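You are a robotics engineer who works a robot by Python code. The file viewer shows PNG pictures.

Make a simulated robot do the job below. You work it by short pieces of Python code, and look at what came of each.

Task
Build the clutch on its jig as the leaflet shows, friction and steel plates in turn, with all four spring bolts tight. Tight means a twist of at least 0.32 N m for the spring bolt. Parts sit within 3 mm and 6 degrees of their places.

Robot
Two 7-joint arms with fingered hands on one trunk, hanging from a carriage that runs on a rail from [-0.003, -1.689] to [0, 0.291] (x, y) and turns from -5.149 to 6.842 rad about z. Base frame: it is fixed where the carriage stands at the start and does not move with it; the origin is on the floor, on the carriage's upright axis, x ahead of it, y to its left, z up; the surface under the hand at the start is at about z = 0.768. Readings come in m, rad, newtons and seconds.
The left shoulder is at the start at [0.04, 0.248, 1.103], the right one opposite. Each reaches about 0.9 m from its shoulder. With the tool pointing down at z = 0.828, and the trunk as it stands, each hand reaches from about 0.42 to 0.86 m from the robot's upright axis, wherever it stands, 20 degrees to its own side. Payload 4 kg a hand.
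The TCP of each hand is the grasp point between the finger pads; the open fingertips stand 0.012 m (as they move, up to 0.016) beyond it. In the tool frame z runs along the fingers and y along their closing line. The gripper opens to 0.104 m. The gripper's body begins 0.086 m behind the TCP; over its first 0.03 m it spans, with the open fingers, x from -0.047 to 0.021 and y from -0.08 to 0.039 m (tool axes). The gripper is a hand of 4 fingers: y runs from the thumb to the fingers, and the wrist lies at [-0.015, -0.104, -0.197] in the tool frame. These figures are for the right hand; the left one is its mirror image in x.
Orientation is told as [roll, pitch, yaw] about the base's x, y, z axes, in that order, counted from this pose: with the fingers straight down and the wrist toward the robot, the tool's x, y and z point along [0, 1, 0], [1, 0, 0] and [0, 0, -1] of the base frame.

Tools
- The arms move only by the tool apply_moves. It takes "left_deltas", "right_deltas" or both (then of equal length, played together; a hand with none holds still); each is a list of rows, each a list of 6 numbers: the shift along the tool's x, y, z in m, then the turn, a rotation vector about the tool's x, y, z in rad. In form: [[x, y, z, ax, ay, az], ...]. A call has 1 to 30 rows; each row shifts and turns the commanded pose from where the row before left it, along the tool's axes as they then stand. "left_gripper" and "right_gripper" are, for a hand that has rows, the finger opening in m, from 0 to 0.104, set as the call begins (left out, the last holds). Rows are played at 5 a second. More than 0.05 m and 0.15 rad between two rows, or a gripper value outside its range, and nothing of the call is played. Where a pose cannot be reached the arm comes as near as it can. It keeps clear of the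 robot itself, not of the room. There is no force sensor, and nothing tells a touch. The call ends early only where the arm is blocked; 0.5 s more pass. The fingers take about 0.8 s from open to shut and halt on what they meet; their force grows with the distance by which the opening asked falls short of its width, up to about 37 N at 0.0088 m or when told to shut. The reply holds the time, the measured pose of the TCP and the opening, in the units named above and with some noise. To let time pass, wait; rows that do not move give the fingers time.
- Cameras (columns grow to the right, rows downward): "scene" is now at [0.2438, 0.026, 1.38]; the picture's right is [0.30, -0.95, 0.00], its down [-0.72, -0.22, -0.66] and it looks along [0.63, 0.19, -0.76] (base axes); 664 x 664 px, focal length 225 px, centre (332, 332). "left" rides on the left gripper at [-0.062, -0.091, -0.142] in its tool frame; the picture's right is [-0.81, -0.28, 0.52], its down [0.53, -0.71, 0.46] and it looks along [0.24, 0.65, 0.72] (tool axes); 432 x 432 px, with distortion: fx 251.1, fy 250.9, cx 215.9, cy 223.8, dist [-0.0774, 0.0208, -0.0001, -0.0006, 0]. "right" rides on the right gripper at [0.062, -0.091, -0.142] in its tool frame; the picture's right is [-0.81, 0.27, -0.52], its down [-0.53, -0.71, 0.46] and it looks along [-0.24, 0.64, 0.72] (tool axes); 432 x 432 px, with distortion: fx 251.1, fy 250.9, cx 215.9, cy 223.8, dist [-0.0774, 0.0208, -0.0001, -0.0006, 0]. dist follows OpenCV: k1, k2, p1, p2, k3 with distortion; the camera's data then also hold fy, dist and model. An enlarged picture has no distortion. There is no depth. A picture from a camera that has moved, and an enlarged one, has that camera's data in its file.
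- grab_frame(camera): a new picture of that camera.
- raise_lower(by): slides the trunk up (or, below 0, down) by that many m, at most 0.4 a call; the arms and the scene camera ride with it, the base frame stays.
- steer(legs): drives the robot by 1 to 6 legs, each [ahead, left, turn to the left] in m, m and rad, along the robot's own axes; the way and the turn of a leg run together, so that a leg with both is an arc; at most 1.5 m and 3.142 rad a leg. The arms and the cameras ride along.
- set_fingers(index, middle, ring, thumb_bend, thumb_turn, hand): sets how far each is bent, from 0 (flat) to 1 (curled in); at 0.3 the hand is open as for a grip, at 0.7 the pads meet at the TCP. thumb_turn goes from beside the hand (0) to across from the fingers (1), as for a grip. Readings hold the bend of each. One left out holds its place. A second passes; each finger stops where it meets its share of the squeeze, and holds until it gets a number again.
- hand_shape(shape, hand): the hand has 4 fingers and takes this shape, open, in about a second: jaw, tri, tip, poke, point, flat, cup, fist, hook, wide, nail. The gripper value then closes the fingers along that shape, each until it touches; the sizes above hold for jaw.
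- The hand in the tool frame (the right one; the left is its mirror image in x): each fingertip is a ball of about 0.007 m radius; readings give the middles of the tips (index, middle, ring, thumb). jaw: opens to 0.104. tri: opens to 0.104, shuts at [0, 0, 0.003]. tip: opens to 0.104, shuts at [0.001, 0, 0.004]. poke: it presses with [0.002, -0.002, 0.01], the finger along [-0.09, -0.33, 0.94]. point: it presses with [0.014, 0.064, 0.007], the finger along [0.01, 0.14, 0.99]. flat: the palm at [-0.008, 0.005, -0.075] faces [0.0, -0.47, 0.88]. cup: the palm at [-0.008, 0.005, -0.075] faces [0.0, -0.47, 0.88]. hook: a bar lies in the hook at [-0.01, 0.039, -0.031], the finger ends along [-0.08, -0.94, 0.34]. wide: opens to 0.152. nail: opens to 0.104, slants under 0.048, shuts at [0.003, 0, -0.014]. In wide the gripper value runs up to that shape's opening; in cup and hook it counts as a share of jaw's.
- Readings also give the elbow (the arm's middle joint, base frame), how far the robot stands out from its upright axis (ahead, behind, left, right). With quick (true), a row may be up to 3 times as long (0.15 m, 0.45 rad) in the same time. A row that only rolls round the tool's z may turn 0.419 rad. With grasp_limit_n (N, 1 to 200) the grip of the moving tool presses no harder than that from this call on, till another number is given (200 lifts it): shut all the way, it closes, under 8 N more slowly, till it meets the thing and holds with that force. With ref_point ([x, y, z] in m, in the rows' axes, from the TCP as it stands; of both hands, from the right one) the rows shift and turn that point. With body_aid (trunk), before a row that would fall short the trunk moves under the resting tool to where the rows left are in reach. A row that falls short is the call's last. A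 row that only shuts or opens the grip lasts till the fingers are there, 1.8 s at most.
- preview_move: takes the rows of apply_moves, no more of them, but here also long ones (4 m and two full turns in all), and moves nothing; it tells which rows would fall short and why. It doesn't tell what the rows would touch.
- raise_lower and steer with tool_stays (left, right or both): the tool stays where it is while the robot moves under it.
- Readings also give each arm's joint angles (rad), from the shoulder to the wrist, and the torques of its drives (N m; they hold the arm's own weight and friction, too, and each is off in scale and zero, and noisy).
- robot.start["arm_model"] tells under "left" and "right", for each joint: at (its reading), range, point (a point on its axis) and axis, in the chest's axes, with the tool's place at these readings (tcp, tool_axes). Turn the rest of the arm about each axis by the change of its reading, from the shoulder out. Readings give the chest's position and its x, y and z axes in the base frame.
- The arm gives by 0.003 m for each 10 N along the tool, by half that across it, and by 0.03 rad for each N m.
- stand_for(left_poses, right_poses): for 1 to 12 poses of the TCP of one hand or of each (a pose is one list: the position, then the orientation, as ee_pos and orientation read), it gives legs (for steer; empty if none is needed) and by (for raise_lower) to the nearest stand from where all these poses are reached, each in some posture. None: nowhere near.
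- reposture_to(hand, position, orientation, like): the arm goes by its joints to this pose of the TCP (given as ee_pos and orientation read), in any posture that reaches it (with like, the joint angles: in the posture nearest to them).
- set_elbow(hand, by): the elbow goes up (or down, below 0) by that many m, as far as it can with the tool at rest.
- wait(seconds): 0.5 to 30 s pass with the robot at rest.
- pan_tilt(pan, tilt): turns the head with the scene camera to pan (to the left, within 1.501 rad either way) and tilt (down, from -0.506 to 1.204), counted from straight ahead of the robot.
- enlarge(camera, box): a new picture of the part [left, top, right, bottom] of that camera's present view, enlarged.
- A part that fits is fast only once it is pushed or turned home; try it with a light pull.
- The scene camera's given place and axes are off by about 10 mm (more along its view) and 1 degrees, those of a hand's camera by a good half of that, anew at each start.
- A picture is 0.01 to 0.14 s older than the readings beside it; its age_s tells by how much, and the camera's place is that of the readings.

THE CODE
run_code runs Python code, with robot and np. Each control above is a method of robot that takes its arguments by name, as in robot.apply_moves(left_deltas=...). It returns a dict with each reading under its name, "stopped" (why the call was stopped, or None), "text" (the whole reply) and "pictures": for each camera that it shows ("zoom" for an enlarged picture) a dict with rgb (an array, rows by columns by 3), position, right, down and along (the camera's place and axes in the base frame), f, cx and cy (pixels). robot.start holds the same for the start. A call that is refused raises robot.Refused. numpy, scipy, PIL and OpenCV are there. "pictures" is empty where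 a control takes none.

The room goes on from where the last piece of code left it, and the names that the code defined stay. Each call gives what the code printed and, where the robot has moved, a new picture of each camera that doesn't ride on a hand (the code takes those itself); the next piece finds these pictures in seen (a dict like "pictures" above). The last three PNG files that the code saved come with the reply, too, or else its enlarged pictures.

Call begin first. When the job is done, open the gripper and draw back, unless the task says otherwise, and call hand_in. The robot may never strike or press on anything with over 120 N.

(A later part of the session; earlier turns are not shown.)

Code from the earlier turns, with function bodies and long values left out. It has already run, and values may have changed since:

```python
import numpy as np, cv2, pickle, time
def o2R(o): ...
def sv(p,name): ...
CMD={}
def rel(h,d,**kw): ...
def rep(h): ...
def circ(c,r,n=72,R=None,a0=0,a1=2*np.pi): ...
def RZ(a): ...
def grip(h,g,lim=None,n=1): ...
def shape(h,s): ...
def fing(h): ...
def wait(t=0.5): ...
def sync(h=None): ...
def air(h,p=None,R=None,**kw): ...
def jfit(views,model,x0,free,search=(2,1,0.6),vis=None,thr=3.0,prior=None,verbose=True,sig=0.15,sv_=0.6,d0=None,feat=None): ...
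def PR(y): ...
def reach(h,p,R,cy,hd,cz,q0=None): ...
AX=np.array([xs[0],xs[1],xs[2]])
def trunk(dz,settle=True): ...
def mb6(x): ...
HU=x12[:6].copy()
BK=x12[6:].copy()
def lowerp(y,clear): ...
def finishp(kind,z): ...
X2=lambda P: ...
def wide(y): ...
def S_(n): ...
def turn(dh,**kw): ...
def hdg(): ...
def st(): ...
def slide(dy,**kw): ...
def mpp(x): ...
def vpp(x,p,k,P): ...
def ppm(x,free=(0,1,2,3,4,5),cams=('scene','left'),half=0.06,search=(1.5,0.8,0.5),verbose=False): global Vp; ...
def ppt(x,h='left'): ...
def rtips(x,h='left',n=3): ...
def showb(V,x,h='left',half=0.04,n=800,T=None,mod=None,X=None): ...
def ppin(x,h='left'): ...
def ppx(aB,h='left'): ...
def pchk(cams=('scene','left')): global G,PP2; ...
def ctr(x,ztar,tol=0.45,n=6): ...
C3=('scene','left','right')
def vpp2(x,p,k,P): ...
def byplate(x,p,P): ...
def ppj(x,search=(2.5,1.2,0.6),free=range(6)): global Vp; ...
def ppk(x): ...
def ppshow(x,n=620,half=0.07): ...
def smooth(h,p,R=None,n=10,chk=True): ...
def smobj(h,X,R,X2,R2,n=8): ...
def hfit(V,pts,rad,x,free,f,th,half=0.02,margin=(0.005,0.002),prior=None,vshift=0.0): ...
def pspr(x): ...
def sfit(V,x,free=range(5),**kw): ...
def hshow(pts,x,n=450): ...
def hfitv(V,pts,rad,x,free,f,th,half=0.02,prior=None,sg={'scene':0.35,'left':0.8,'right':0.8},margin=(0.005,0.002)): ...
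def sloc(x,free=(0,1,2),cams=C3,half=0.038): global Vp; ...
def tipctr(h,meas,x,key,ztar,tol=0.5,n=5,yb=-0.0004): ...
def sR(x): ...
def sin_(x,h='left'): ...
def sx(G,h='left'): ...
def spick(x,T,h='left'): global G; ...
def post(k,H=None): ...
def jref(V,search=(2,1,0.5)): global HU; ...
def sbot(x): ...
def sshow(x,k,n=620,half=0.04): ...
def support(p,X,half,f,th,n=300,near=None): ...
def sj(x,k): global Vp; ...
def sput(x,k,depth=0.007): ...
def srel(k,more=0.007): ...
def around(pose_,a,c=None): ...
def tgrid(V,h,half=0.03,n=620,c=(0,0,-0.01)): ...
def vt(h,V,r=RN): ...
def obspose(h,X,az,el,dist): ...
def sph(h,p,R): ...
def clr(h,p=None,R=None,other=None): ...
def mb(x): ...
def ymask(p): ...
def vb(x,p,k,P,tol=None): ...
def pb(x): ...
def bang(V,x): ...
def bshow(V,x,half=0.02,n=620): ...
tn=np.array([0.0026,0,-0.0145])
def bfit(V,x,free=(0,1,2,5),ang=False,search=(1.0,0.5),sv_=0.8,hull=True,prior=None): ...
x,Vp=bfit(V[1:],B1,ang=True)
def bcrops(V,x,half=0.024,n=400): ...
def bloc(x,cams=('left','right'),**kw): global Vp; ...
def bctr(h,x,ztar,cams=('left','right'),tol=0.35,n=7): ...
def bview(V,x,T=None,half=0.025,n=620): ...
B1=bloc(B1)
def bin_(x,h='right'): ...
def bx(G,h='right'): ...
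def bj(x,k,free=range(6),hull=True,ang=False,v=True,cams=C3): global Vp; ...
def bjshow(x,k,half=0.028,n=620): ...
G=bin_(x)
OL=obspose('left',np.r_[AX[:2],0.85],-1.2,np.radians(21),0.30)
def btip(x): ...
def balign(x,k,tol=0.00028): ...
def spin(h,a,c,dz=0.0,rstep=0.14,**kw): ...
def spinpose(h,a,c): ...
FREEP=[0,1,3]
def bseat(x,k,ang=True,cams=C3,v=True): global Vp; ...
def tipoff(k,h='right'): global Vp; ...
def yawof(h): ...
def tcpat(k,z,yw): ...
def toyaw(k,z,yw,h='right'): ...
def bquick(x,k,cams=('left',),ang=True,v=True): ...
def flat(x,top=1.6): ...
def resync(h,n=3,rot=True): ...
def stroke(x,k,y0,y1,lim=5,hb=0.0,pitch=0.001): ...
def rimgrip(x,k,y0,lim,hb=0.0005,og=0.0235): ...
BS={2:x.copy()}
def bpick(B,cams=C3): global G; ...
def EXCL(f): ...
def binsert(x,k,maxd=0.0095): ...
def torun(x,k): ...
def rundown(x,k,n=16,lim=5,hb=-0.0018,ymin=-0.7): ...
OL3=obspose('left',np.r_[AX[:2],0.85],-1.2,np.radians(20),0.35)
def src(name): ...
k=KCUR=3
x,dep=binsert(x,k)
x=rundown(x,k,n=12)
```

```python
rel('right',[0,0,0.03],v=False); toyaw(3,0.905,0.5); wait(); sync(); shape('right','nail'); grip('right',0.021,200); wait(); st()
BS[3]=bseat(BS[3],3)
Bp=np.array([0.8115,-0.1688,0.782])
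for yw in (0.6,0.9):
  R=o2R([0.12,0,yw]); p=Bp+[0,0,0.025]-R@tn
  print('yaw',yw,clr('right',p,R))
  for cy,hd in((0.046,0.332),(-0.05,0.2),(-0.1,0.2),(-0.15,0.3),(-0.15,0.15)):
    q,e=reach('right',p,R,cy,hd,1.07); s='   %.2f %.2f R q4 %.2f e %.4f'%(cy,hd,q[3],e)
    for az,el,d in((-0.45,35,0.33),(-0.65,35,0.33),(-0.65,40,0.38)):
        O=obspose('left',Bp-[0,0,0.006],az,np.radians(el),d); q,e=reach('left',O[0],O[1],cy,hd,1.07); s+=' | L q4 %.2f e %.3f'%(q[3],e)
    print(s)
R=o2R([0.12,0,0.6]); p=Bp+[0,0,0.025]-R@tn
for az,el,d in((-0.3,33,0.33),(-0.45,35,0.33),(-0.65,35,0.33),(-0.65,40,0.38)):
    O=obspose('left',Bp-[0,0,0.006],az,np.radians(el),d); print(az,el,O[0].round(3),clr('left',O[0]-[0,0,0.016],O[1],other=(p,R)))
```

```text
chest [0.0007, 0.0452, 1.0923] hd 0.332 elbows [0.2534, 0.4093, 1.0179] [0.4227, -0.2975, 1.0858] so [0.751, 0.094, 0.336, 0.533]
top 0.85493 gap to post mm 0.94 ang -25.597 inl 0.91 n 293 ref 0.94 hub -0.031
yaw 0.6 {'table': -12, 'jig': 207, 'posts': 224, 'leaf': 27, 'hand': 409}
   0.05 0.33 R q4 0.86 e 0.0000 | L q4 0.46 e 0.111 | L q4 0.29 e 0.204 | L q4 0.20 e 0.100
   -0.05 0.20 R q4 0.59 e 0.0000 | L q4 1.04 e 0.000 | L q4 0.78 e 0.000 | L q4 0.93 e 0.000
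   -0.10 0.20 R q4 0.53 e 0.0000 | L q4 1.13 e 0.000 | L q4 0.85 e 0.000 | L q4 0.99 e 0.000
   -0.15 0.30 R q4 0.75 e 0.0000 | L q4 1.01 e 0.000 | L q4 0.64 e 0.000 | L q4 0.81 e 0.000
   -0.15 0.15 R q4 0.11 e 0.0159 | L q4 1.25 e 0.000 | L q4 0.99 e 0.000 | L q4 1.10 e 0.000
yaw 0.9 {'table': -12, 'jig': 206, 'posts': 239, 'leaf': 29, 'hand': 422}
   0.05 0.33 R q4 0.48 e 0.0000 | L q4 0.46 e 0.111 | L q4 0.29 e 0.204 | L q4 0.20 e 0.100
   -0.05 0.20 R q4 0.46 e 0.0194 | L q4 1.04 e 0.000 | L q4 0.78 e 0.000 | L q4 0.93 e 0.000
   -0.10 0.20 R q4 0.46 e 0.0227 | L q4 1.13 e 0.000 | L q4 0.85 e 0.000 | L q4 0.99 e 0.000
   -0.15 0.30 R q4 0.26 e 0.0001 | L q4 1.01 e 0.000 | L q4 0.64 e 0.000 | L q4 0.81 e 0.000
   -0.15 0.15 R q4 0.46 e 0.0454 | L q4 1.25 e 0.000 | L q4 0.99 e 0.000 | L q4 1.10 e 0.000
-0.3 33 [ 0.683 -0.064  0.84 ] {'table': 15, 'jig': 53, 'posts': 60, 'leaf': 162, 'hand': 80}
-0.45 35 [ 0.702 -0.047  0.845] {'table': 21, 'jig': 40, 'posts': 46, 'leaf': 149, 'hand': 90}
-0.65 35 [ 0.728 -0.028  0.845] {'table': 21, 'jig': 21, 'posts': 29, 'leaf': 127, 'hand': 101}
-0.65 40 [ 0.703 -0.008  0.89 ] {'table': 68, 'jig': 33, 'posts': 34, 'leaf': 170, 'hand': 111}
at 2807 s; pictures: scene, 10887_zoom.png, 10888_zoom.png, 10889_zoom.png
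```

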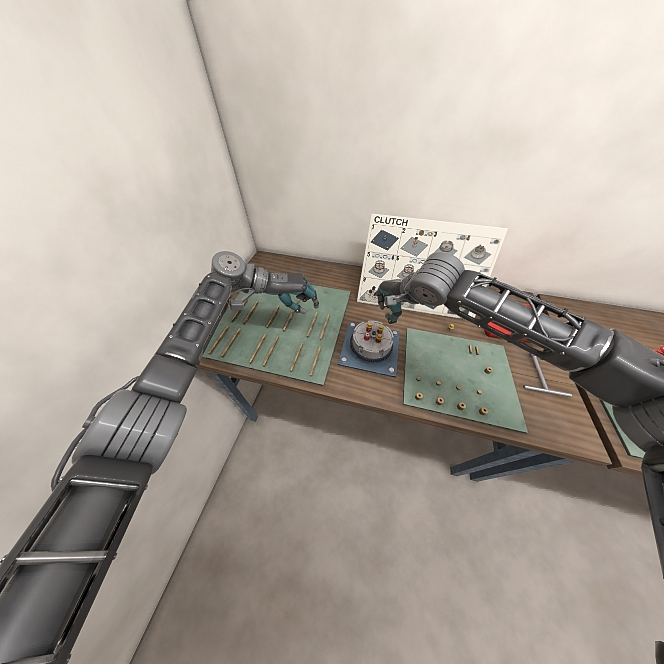

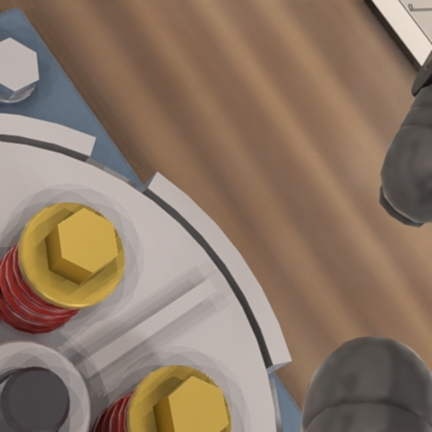

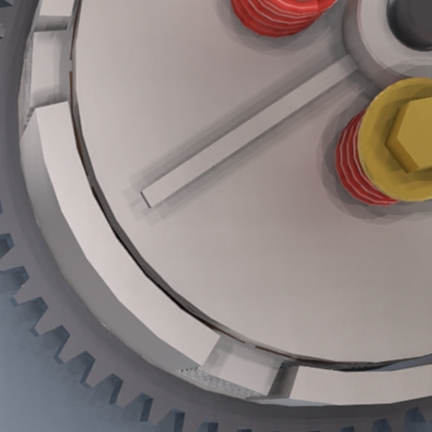

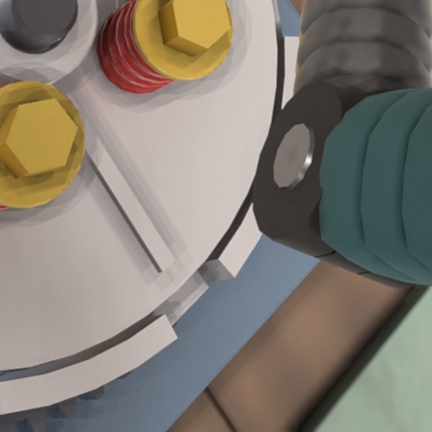

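```python
air('left',CMD['left'][0]+[-0.02,0,0.06],None,v=False); air('right',CMD['right'][0]+[0,-0.03,0.03],None,v=False)
turn(-0.08); slide(-0.11); sync(); st()
R=o2R([0.12,0,0.58]); p=Bp+[0,0,0.025]-R@tn
air('right',p+[-0.01,0,0.10],R,v=False); air('right',p+[0,0,0.012],R)
O=obspose('left',Bp-[0,0,0.006],-0.45,np.radians(35),0.33); print(clr('left',O[0],O[1]))
air('left',np.r_[O[0][:2],0.945],O[1],v=False); air('left',O[0],O[1]); st()
vb.floor=None; B=B1.copy(); B[:3]=Bp; B[3:6]=0
B=bloc(B,C3,ang=True); print(B[:6].round(4),bfit.inl)
T=vt('right',Vp); print(T.round(4)); sv(bview(Vp,B,T,half=0.035),'a.png')
```

```text
chest [0.0011, 0.0454, 1.0931] hd 0.253 elbows [0.2736, 0.4163, 1.0113] [0.3817, -0.3509, 1.0909] so [0.737, 0.094, 0.368, 0.553]
chest [-0.001, -0.0645, 1.093] hd 0.253 elbows [0.2689, 0.3057, 1.0114] [0.3807, -0.4616, 1.0913] so [0.738, 0.094, 0.369, 0.552]
chest [-0.001, -0.0645, 1.093] hd 0.253 elbows [0.2689, 0.3057, 1.0114] [0.3807, -0.4616, 1.0913] so [0.738, 0.094, 0.369, 0.552]
right p [ 0.8121 -0.1698  0.8032] o [ 0.117 -0.001  0.573] err mm [ 0.1 -0.3 -1.1] rad [-0.002 -0.002 -0.007] gap 0.0206
{'table': 37, 'jig': 46, 'posts': 54, 'leaf': 157, 'hand': 87}
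left p [ 0.7009 -0.0472  0.8447] o [ 0.004 -0.21  -0.454] err mm [-0.9 -0.2 -0.6] rad [ 0.003 -0.002 -0.003] gap 0.0218
chest [-0.0005, -0.0645, 1.0934] hd 0.253 elbows [0.2884, 0.2279, 1.0025] [0.4125, -0.3696, 1.0318] so [0.819, 0.094, 0.31, 0.469]
[ 0.8089 -0.1677  0.785   0.      0.     -0.2736] 0.8451178451178452
[[ 0.8232 -0.1595  0.8194]
 [ 0.7943 -0.179   0.8217]]
at 2818 s; pictures: scene, a.png
```

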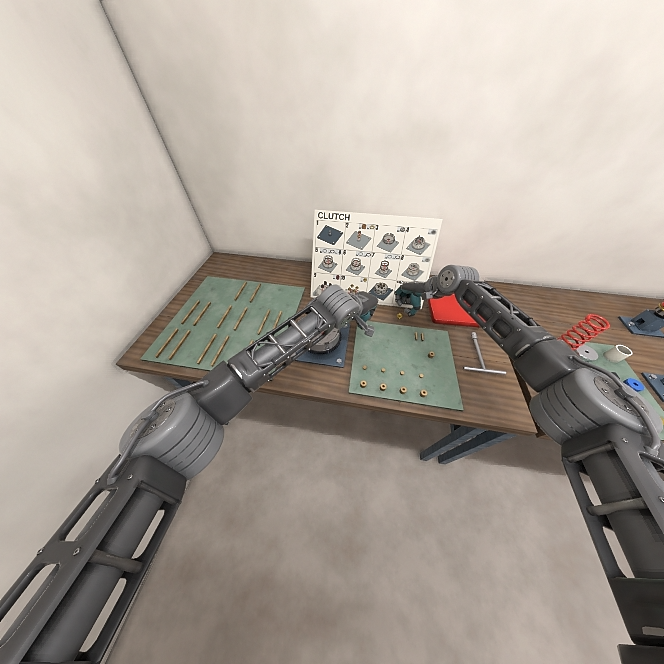

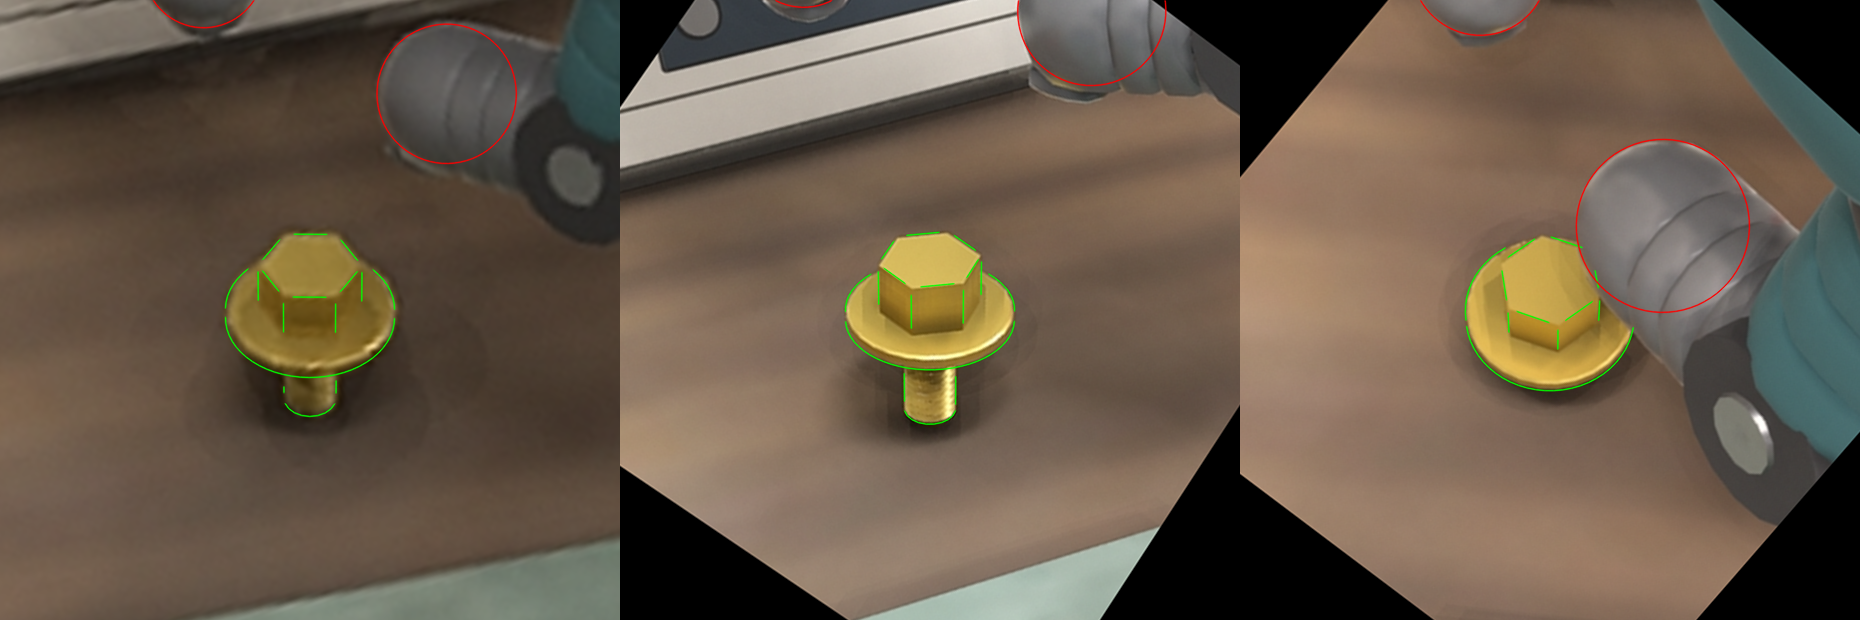

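```python
x,ok=bpick(B,C3); print(ok)
```

```text
bolt [ 0.8086 -0.1677  0.785 ] inl 0.80 tips off along -0.57 across -1.30 h [41.6 43.9] dist 35.0
bolt [ 0.8088 -0.1677  0.785 ] inl 0.87 tips off along -0.37 across -0.35 h [16.3 18.4] dist 34.8
bolt [ 0.8089 -0.1678  0.7847] inl 0.86 tips off along -0.15 across 0.69 h [17.3 19.7] dist 35.0
bolt [ 0.8086 -0.1679  0.7849] inl 0.83 tips off along -0.00 across -0.37 h [15.  16.9] dist 34.8
[[-0.5, 17.4, -9.3], [-0.9, -17.4, -11.4]]
[[-1.0, 17.0, -1.1], [-1.0, -17.2, -5.4]]
[ 0.8091 -0.1678  0.7843  0.0093 -0.01   -0.3169] 0.82
[ 0.8096 -0.1681  0.7861 -0.007   0.0024 -0.323 ] 0.80
right nail gap 0.0124 bend [0.74, 0.98, 0.99, 0.5, 1.0] tips mm [[2.8, 13.0, -13.5], [-8.6, -3.3, -54.4], [-24.8, -5.7, -61.5], [3.4, -15.0, -15.1]]
[  4.1  -2.6 -18.6]
True
at 2827 s; pictures: scene, a.png
```

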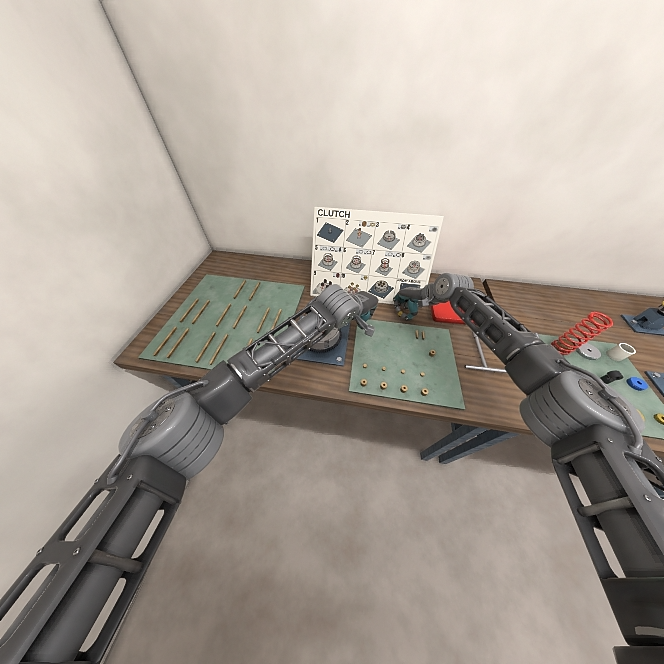

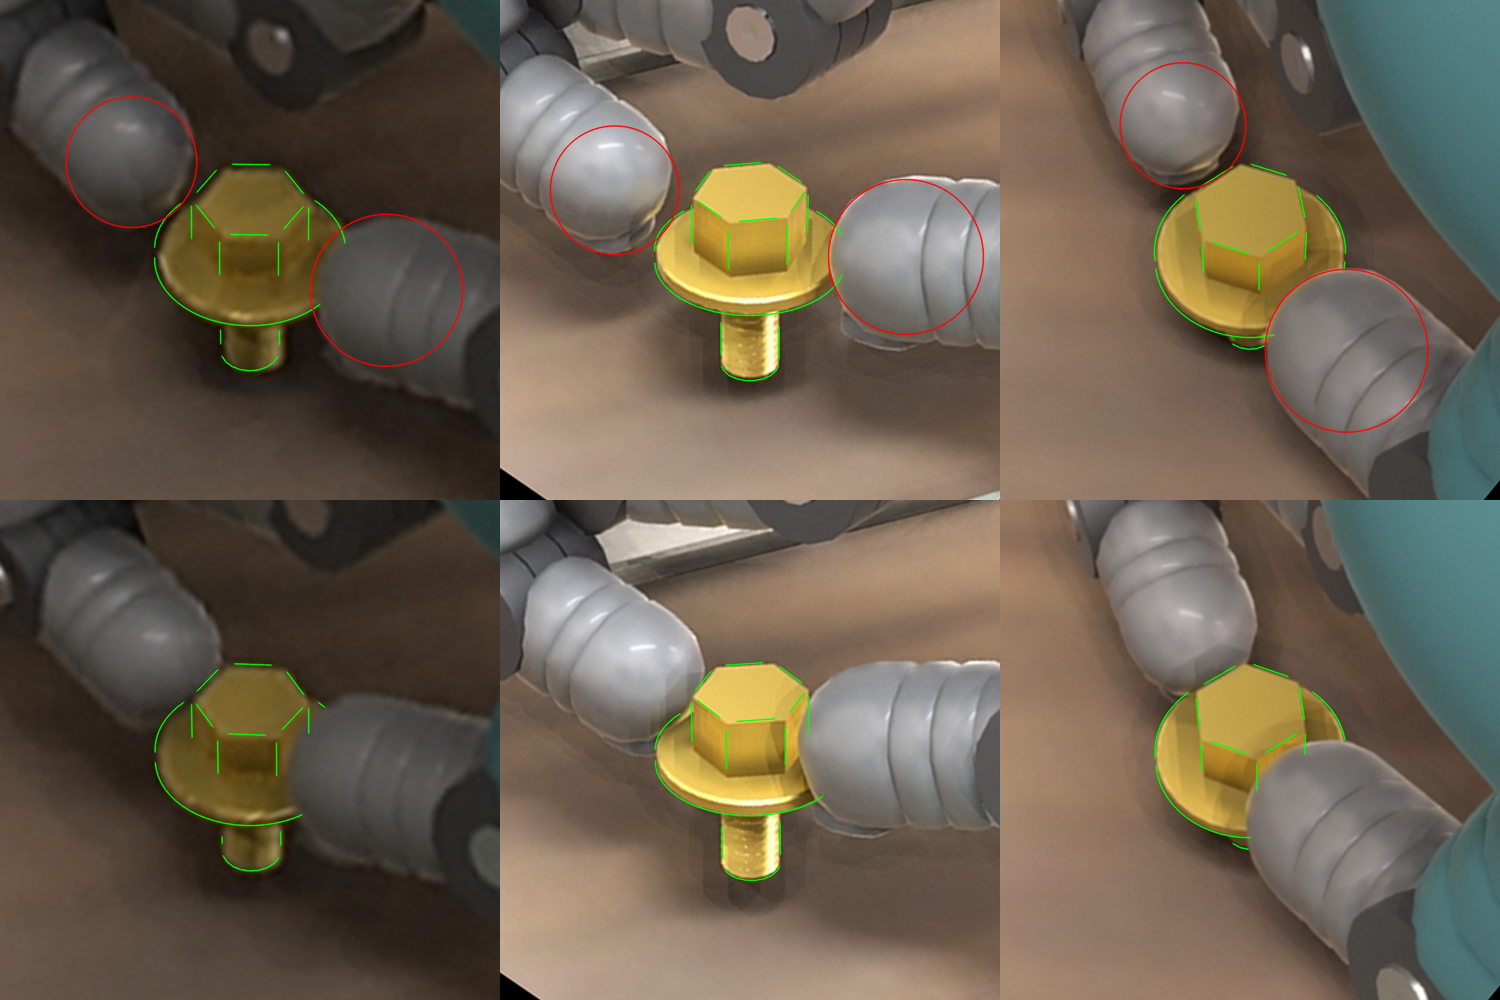

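```python
trunk(0.025); sync(); print(CMD['right'][0],CMD['left'][0])
air('left',np.r_[CMD['left'][0][:2]+[-0.03,0.0],0.95],None,v=False); air('left',[0.64,0.15,0.95],[0,-0.35,-0.9],v=False)
smooth('right',[CMD['right'][0][0]-0.01,CMD['right'][0][1],0.85]); smooth('right',[0.70,-0.14,0.90]); wait(); fing('right')
slide(0.11); sync(); st(); fing('right')
air('left',OL[0],OL[1])
k=KCUR=1; x=bx(G); dyaw=0.75-yawof('right'); print('dyaw',dyaw,x[:6])
smobj('right',x[:3],PR(x),post(k)+[0,0,0.06],RZ(x[5]+dyaw),n=12); wait(); x=bx(G)
smobj('right',x[:3],PR(x),post(k)+[0,0,0.0385],RZ(x[5]),n=4); wait(); rep('right'); st(); print(clr('right'),clr('left'))
x=bj(bx(G),k); sv(bjshow(x,k,half=0.04),'a.png')
```

```text
[ 0.8122 -0.1705  0.7937] [ 0.7011 -0.0469  0.8622]
right nail gap 0.0122 bend [0.73, 0.98, 1.0, 0.5, 1.0] tips mm [[2.4, 13.1, -13.4], [-8.6, -3.3, -54.4], [-25.0, -5.0, -62.8], [3.4, -15.0, -15.1]]
chest [0.0014, 0.0436, 1.1122] hd 0.255 elbows [0.222, 0.4869, 1.0116] [0.378, -0.3574, 1.0779] so [0.718, 0.094, 0.456, 0.558]
chest [0.0014, 0.0436, 1.1122] hd 0.255 elbows [0.222, 0.4869, 1.0116] [0.378, -0.3574, 1.0779] so [0.718, 0.094, 0.456, 0.558]
right nail gap 0.0122 bend [0.73, 0.98, 1.0, 0.5, 1.0] tips mm [[2.4, 13.1, -13.4], [-8.6, -3.3, -54.4], [-25.0, -5.0, -62.8], [3.4, -15.0, -15.1]]
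left p [0.6722 0.2383 0.87  ] o [-0.003 -0.454 -1.202] err mm [-1.8 -0.   0.2] rad [-0.001  0.002 -0.003] gap 0.0218
dyaw 0.17400000000000004 [ 0.6979 -0.0269  0.9187 -0.0056  0.0021 -0.323 ]
right p [0.655  0.1059 0.8664] o [ 0.122 -0.01   0.752] err mm [ 2.6 -0.3  1.2] rad [0.001 0.003 0.002] gap 0.0122
chest [0.0005, 0.0452, 1.1101] hd 0.255 elbows [0.2695, 0.3989, 1.0111] [0.4078, -0.2884, 1.0582] so [0.744, 0.094, 0.352, 0.5]
{'table': 61, 'jig': 21, 'posts': -11, 'leaf': 198, 'hand': 64} {'table': 57, 'jig': 68, 'posts': 87, 'leaf': 201, 'hand': 64}
tip-post mm [ 2.71 -0.59 14.35] tilt [-0.023  0.026] ang -0.157 inl 0.75 n 262 ref 0.84 hub -0.028 gap 0.0122
at 2846 s; pictures: scene, a.png
```

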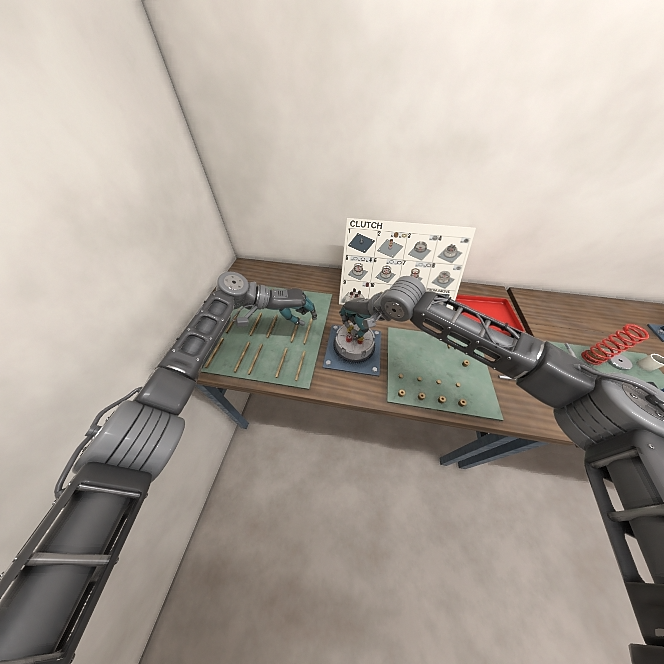

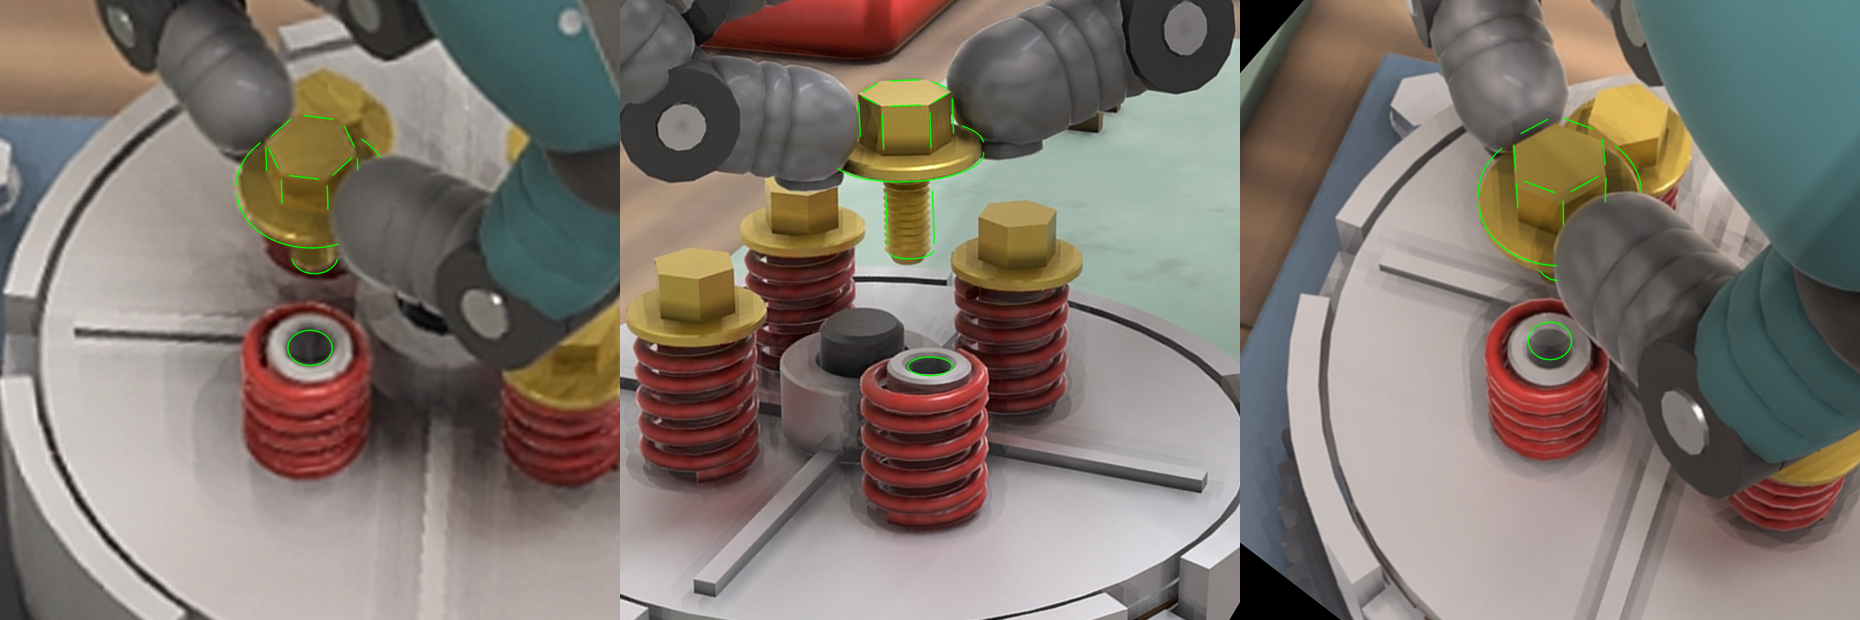

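```python
open('lib52.py','w').write('''
def bseatx(j,z=None):
    b=BS[j].copy(); b[:2]=post(j,z)[:2]; b[3:5]=0; return b
def jref(V,search=(2,1,0.5)):
    global HU
    rim=mb6(BK)[1:]; nP=len(FREEP); J=[j for j in BS if j!=KCUR]
    def M(z):
        C=[circ(post(k,z),0.0029,24) for k in FREEP]+rim+[circ([AX[0],AX[1],0.8255],0.0547,96)]
        for j in J: C+=mb(bseatx(j,z))[6:8]
        return C
    n0=nP+len(rim)+1
    def vis(z,p,k,P):
        if k<nP: return np.ones(len(P),bool)
        if k==n0-1: return np.zeros(len(P),bool)
        if k>=n0: return vb(bseatx(J[(k-n0)//2],z),p,6+(k-n0)%2,P)
        return P[:,2]>0.8255
    h,W=jfit(V,M,HU,[5],search=search,vis=vis,sv_=1.0,verbose=False); HU=h if nP or J else HU; jref.M=M; jref.vis=vis
    return W
''')
exec(open('lib52.py').read())
x=bj(x,k); x=bj(x,k,hull=False)
smobj('right',x[:3],PR(x),post(k)+[0,0,0.0225+0.004],RZ(x[5]),n=4); wait(); x=x.copy(); x[:3]=post(k)+[0,0,0.0265]; x[3:5]=0; x=bj(x,k); x=bj(x,k,hull=False); sv(bjshow(x,k),'a.png')
```

```text
tip-post mm [ 2.62 -0.46 14.28] tilt [-0.018  0.026] ang -0.175 inl 0.81 n 273 ref 0.82 hub -0.028 gap 0.0122
tip-post mm [ 2.56 -0.4  14.32] tilt [-0.016  0.03 ] ang -0.184 inl 0.79 n 259 ref 0.83 hub -0.029 gap 0.0122
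tip-post mm [ 0.11 -1.05  4.3 ] tilt [-0.019 -0.021] ang -0.172 inl 0.90 n 283 ref 0.87 hub -0.032 gap 0.0122
tip-post mm [ 0.11 -1.03  4.27] tilt [-0.02  -0.021] ang -0.164 inl 0.90 n 285 ref 0.88 hub -0.032 gap 0.0122
at 2848 s; pictures: scene, a.png
```

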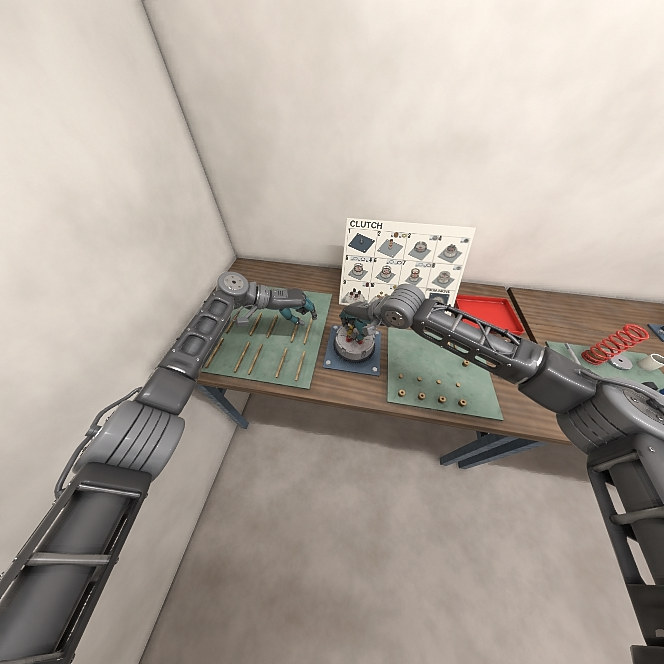

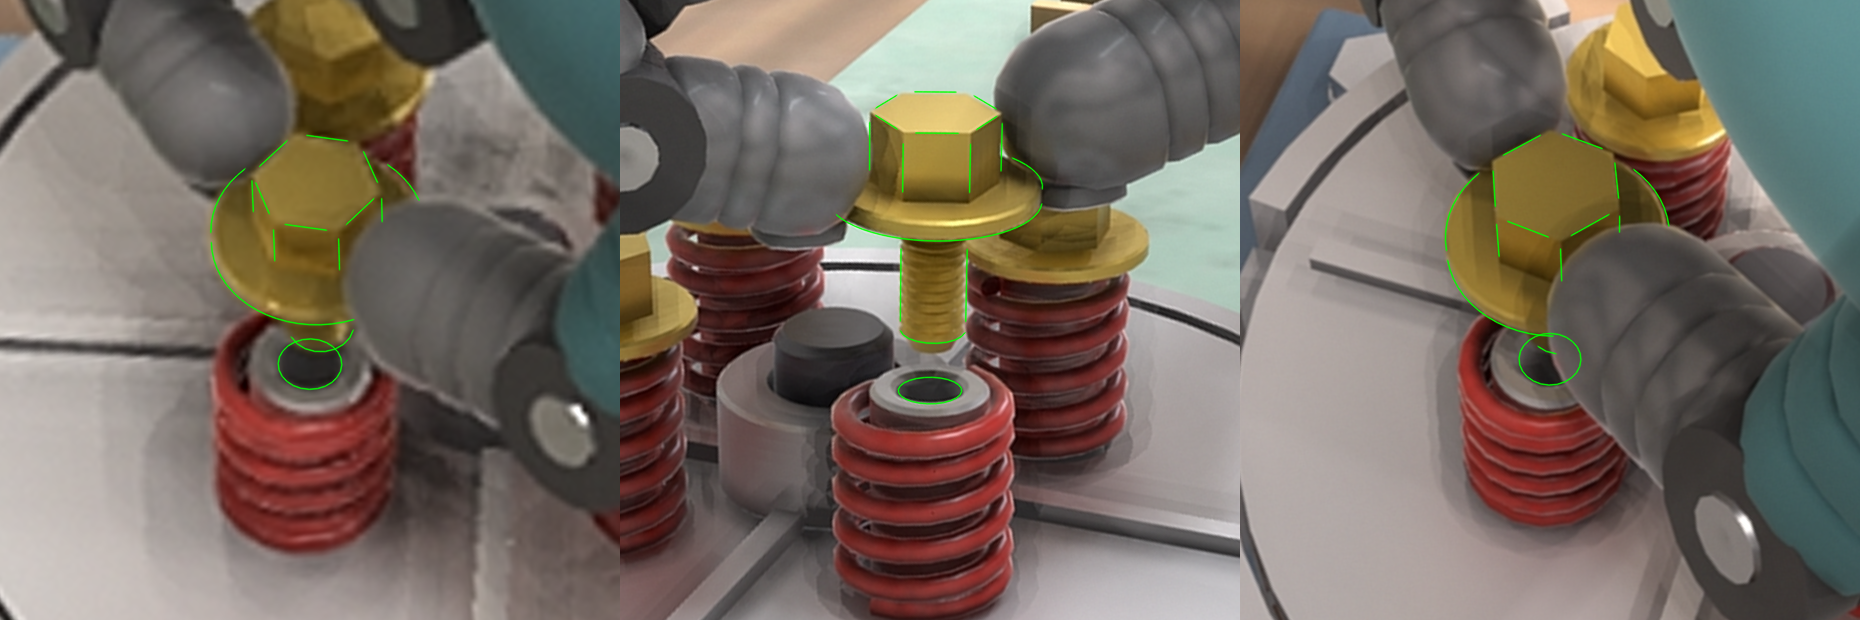

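```python
x,dep=binsert(x,k); print('dep',dep)
```

```text
tip-post mm [ 0.56 -0.18  3.01] tilt [ 0.004 -0.004] ang -0.167 inl 0.85 n 283 ref 0.88 hub -0.032 gap 0.0122
tip-post mm [0.02 0.11 4.39] tilt [ 0.006 -0.001] ang -0.169 inl 0.87 n 286 ref 0.88 hub -0.033 gap 0.0122
aligned after 1 e mm [0.03 0.11]
tip-post mm [-0.11  0.12 -0.19] tilt [0.003 0.002] ang -0.154 inl 0.86 n 283 ref 0.86 hub -0.036 gap 0.0123
F [ 0.03 -0.1  -0.29]
tip-post mm [ 0.03 -0.04 -1.45] tilt [ 0.002 -0.009] ang -0.155 inl 0.87 n 261 ref 0.84 hub -0.044 gap 0.0123
F [-0.23 -0.36 -0.04]
tip-post mm [-0.13 -0.23 -3.52] tilt [-0.004 -0.004] ang -0.163 inl 0.86 n 254 ref 0.86 hub -0.044 gap 0.0123
F [-0.   -0.01 -0.25]
tip-post mm [-0.11  0.03 -6.17] tilt [0.004 0.008] ang -0.158 inl 0.85 n 246 ref 0.87 hub -0.043 gap 0.0123
F [-0.18 -0.06 -0.16]
tip-post mm [-0.13 -0.27 -9.02] tilt [-0.002 -0.   ] ang -0.151 inl 0.85 n 241 ref 0.83 hub -0.044 gap 0.0118
F [-0.73 -0.99 -1.24]
tip-post mm [-0.2  -0.42 -8.98] tilt [-0.008  0.001] ang -0.157 inl 0.84 n 243 ref 0.83 hub -0.045 gap 0.0118
F [-0.69 -1.46 -1.11]
tip-post mm [-0.03 -0.07 -9.11] tilt [-0.    -0.002] ang -0.147 inl 0.86 n 245 ref 0.83 hub -0.039 gap 0.0118
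F [-0.22 -0.42 -0.03]
dep 0.00911330978827285
at 2867 s; pictures: scene, a.png
```

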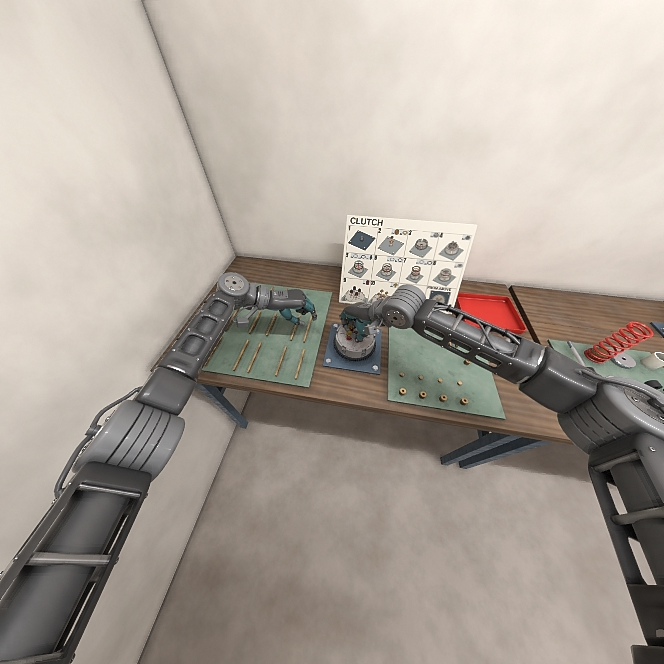

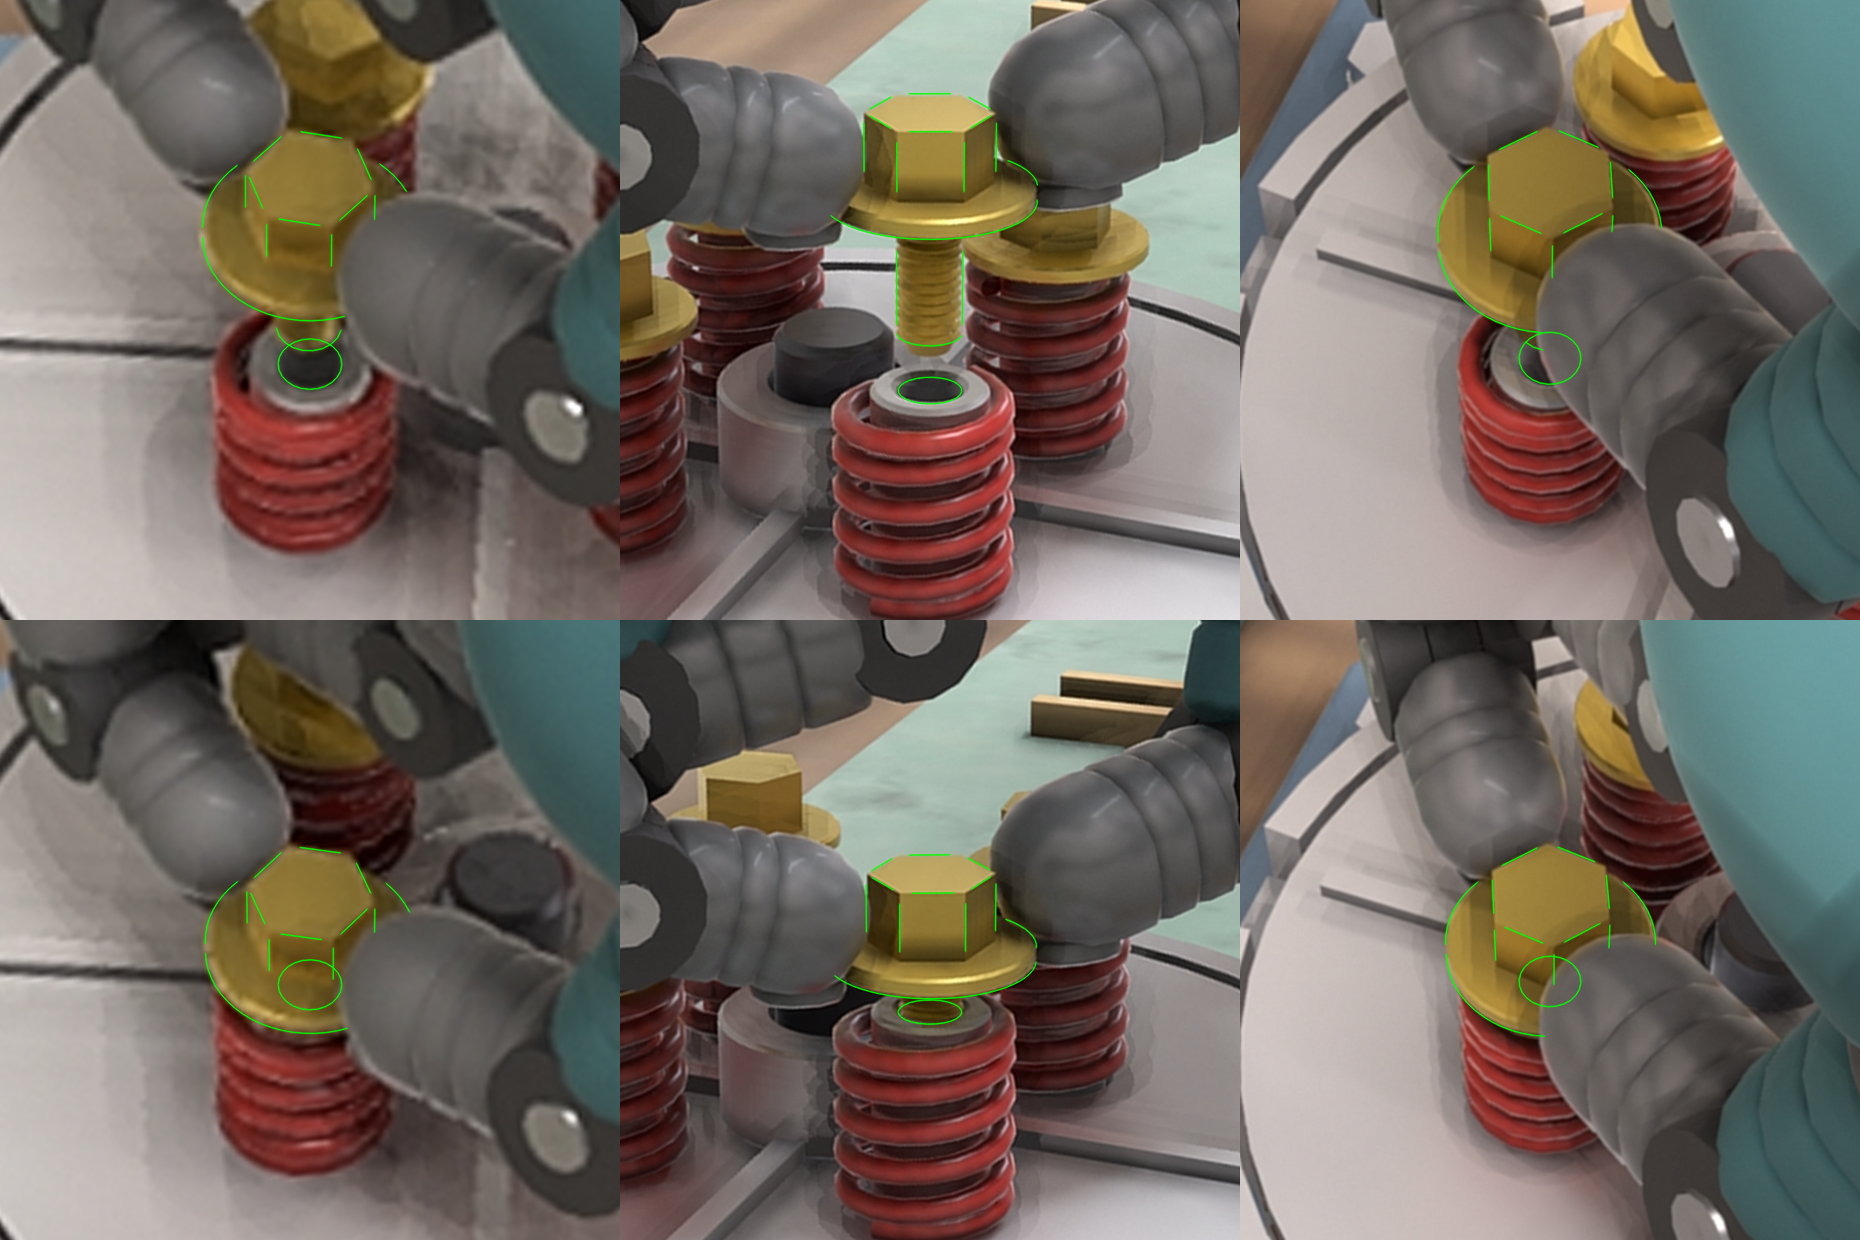

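```python
air('left',OL3[0],OL3[1],v=False); x=torun(x,k); st(); x=rundown(x,k,n=8)
```

```text
top 0.85885 gap to post mm 4.86 ang -0.155 inl 0.91 n 293 ref 0.84 hub -0.030
chest [0.0003, 0.0448, 1.1177] hd 0.255 elbows [0.2537, 0.4343, 1.0143] [0.4098, -0.2729, 1.0598] so [0.741, 0.094, 0.391, 0.488]
gap 4.64 slip 0.08 inl 0.90 W [-1.97  0.23  2.04 -0.11 -0.12 -0.03] g 0.006 0.0058 drift [ 1.2 -0.7  0.9] er [-1.  -0.1 -0.1] cz 1.1174 el 1.0613 t 2889
gap 4.32 slip 0.13 inl 0.86 W [-1.63 -0.57  2.96  0.02 -0.03  0.05] g 0.007 0.0046 drift [1.2 0.1 1.8] er [-0.1 -0.  -0.8] cz 1.1195 el 1.0667 t 2902
gap 4.00 slip 0.17 inl 0.89 W [-1.85 -0.32  3.32  0.03 -0.02  0.02] g 0.0077 0.0061 drift [ 0.1  0.8 -1.5] er [-0.4 -0.2  1.2] cz 1.1217 el 1.0737 t 2915
gap 3.84 slip 0.11 inl 0.88 W [-1.01  2.09  2.73 -0.11 -0.03 -0.01] g 0.0037 0.0059 drift [ 0.6 -0.6  0.5] er [-0.5 -0.4 -0. ] cz 1.1221 el 1.0705 t 2926
gap 3.67 slip 0.15 inl 0.86 W [0.86 0.33 1.31 0.07 0.03 0.03] g 0.0132 0.0107 drift [-1.2 -0.1  0.2] er [ 0.1 -0.2 -0.9] cz 1.1206 el 1.0771 t 2938
gap 3.40 slip 0.16 inl 0.81 W [0.46 0.09 3.6  0.1  0.03 0.05] g 0.0076 0.0055 drift [ 0.3 -1.2  0.8] er [-1.1  1.  -0.7] cz 1.1202 el 1.0784 t 2949
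gap 3.00 slip 0.16 inl 0.85 W [-0.87 -0.15  2.8  -0.    0.01  0.05] g 0.008 0.0079 drift [-2.2  1.3  0.4] er [ 1.1 -0.6 -0.8] cz 1.1237 el 1.0839 t 2961
gap 2.76 slip 0.14 inl 0.82 W [-0.4  -0.2   3.38 -0.    0.02 -0.05] g 0.0037 0.0052 drift [ 0.4 -0.2  0.7] er [-1.2  0.   0.2] cz 1.1209 el 1.083 t 2972
at 2972 s; pictures: scene, b.png, a.png
```

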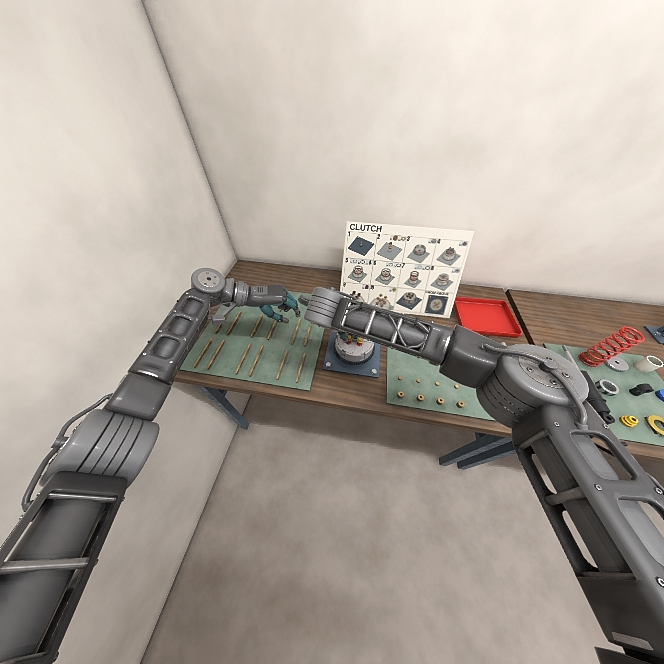

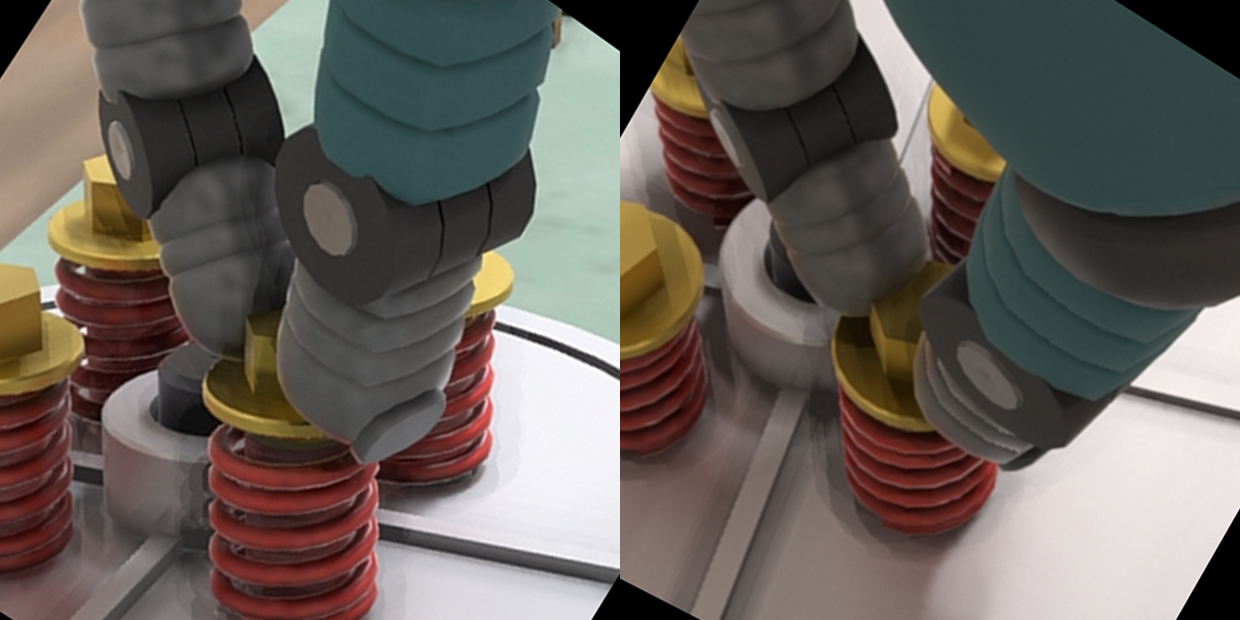

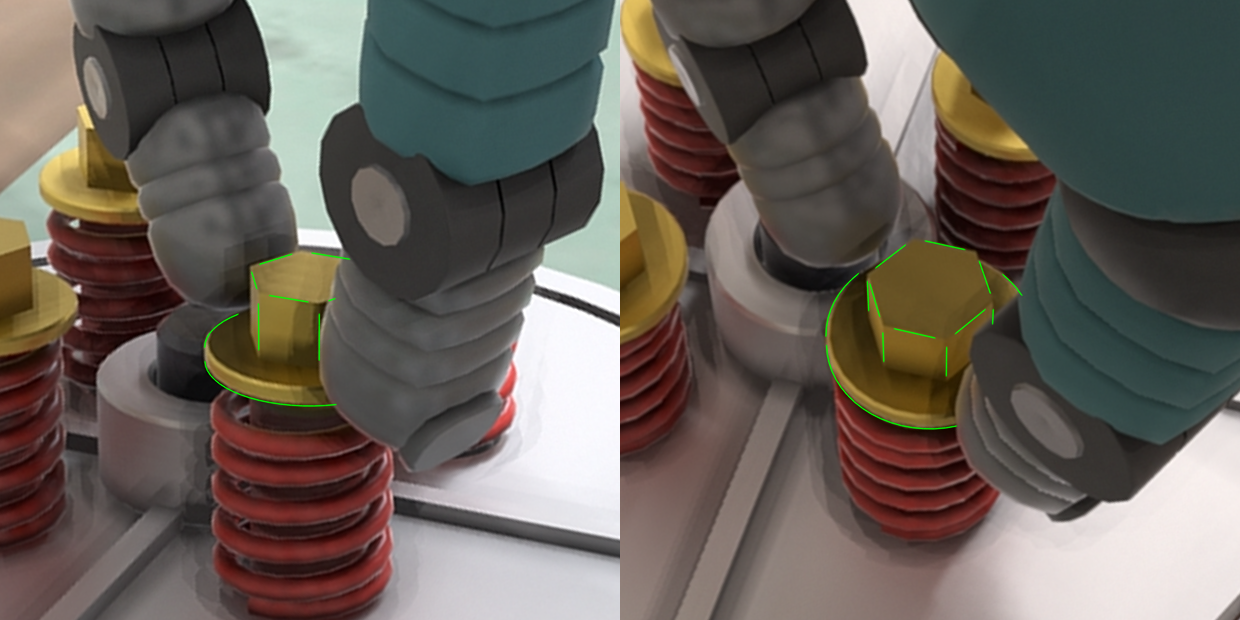

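```python
x=rundown(x,k,n=10)
```

```text
gap 2.43 slip 0.10 inl 0.81 W [-2.11  0.46  2.22  0.03  0.02  0.06] g 0.01 0.0112 drift [-0.9  1.3 -1.3] er [ 1.2 -1.   0.7] cz 1.1151 el 1.0926 t 2985
gap 2.18 slip 0.24 inl 0.86 W [-1.16 -0.51  2.65  0.07 -0.01  0.01] g 0.0124 0.0103 drift [ 0.9  0.4 -0.1] er [-0.6  0.6 -0.2] cz 1.1145 el 1.0998 t 2997
gap 1.99 slip 0.29 inl 0.83 W [-0.9  -0.16  1.88  0.04  0.01  0.02] g 0.0142 0.0128 drift [0.3 0.  0.5] er [-0.7 -0.2 -0.9] cz 1.1145 el 1.0951 t 3007
gap 1.80 slip 0.19 inl 0.90 W [-0.73  0.11  0.98 -0.03  0.    0.01] g 0.0142 0.0126 drift [-0.2 -0.7 -0.1] er [ 0.   0.2 -0.6] cz 1.119 el 1.0979 t 3017
gap 1.57 slip 0.14 inl 0.92 W [-3.5  -0.64  2.96 -0.09 -0.07 -0.03] g 0.0111 0.0089 drift [ 0.6  0.8 -1.1] er [ 1.2 -0.4  0.9] cz 1.1204 el 1.0981 t 3030
gap 1.35 slip 0.10 inl 0.87 W [-0.58 -0.63  2.83  0.04  0.04  0.04] g 0.0064 0.0078 drift [ 1.   0.2 -0.4] er [-1.2  0.4  0.1] cz 1.1242 el 1.0977 t 3040
gap 1.00 slip 0.07 inl 0.90 W [-0.99  2.64  1.53 -0.06 -0.01  0.09] g 0.0094 0.0103 drift [-0.4  1.9 -0.5] er [ 0.2 -1.3  0. ] cz 1.122 el 1.1042 t 3053
gap 0.91 slip -0.23 inl 0.94 W [-4.57 -6.8   3.21 -0.04 -0.1  -0.02] g 0.0093 0.0084 drift [-0.  -0.9  0.4] er [ 0.3  0.7 -0.8] cz 1.1316 el 1.1036 t 3066
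at 3066 s; pictures: scene, b.png, a.png
```

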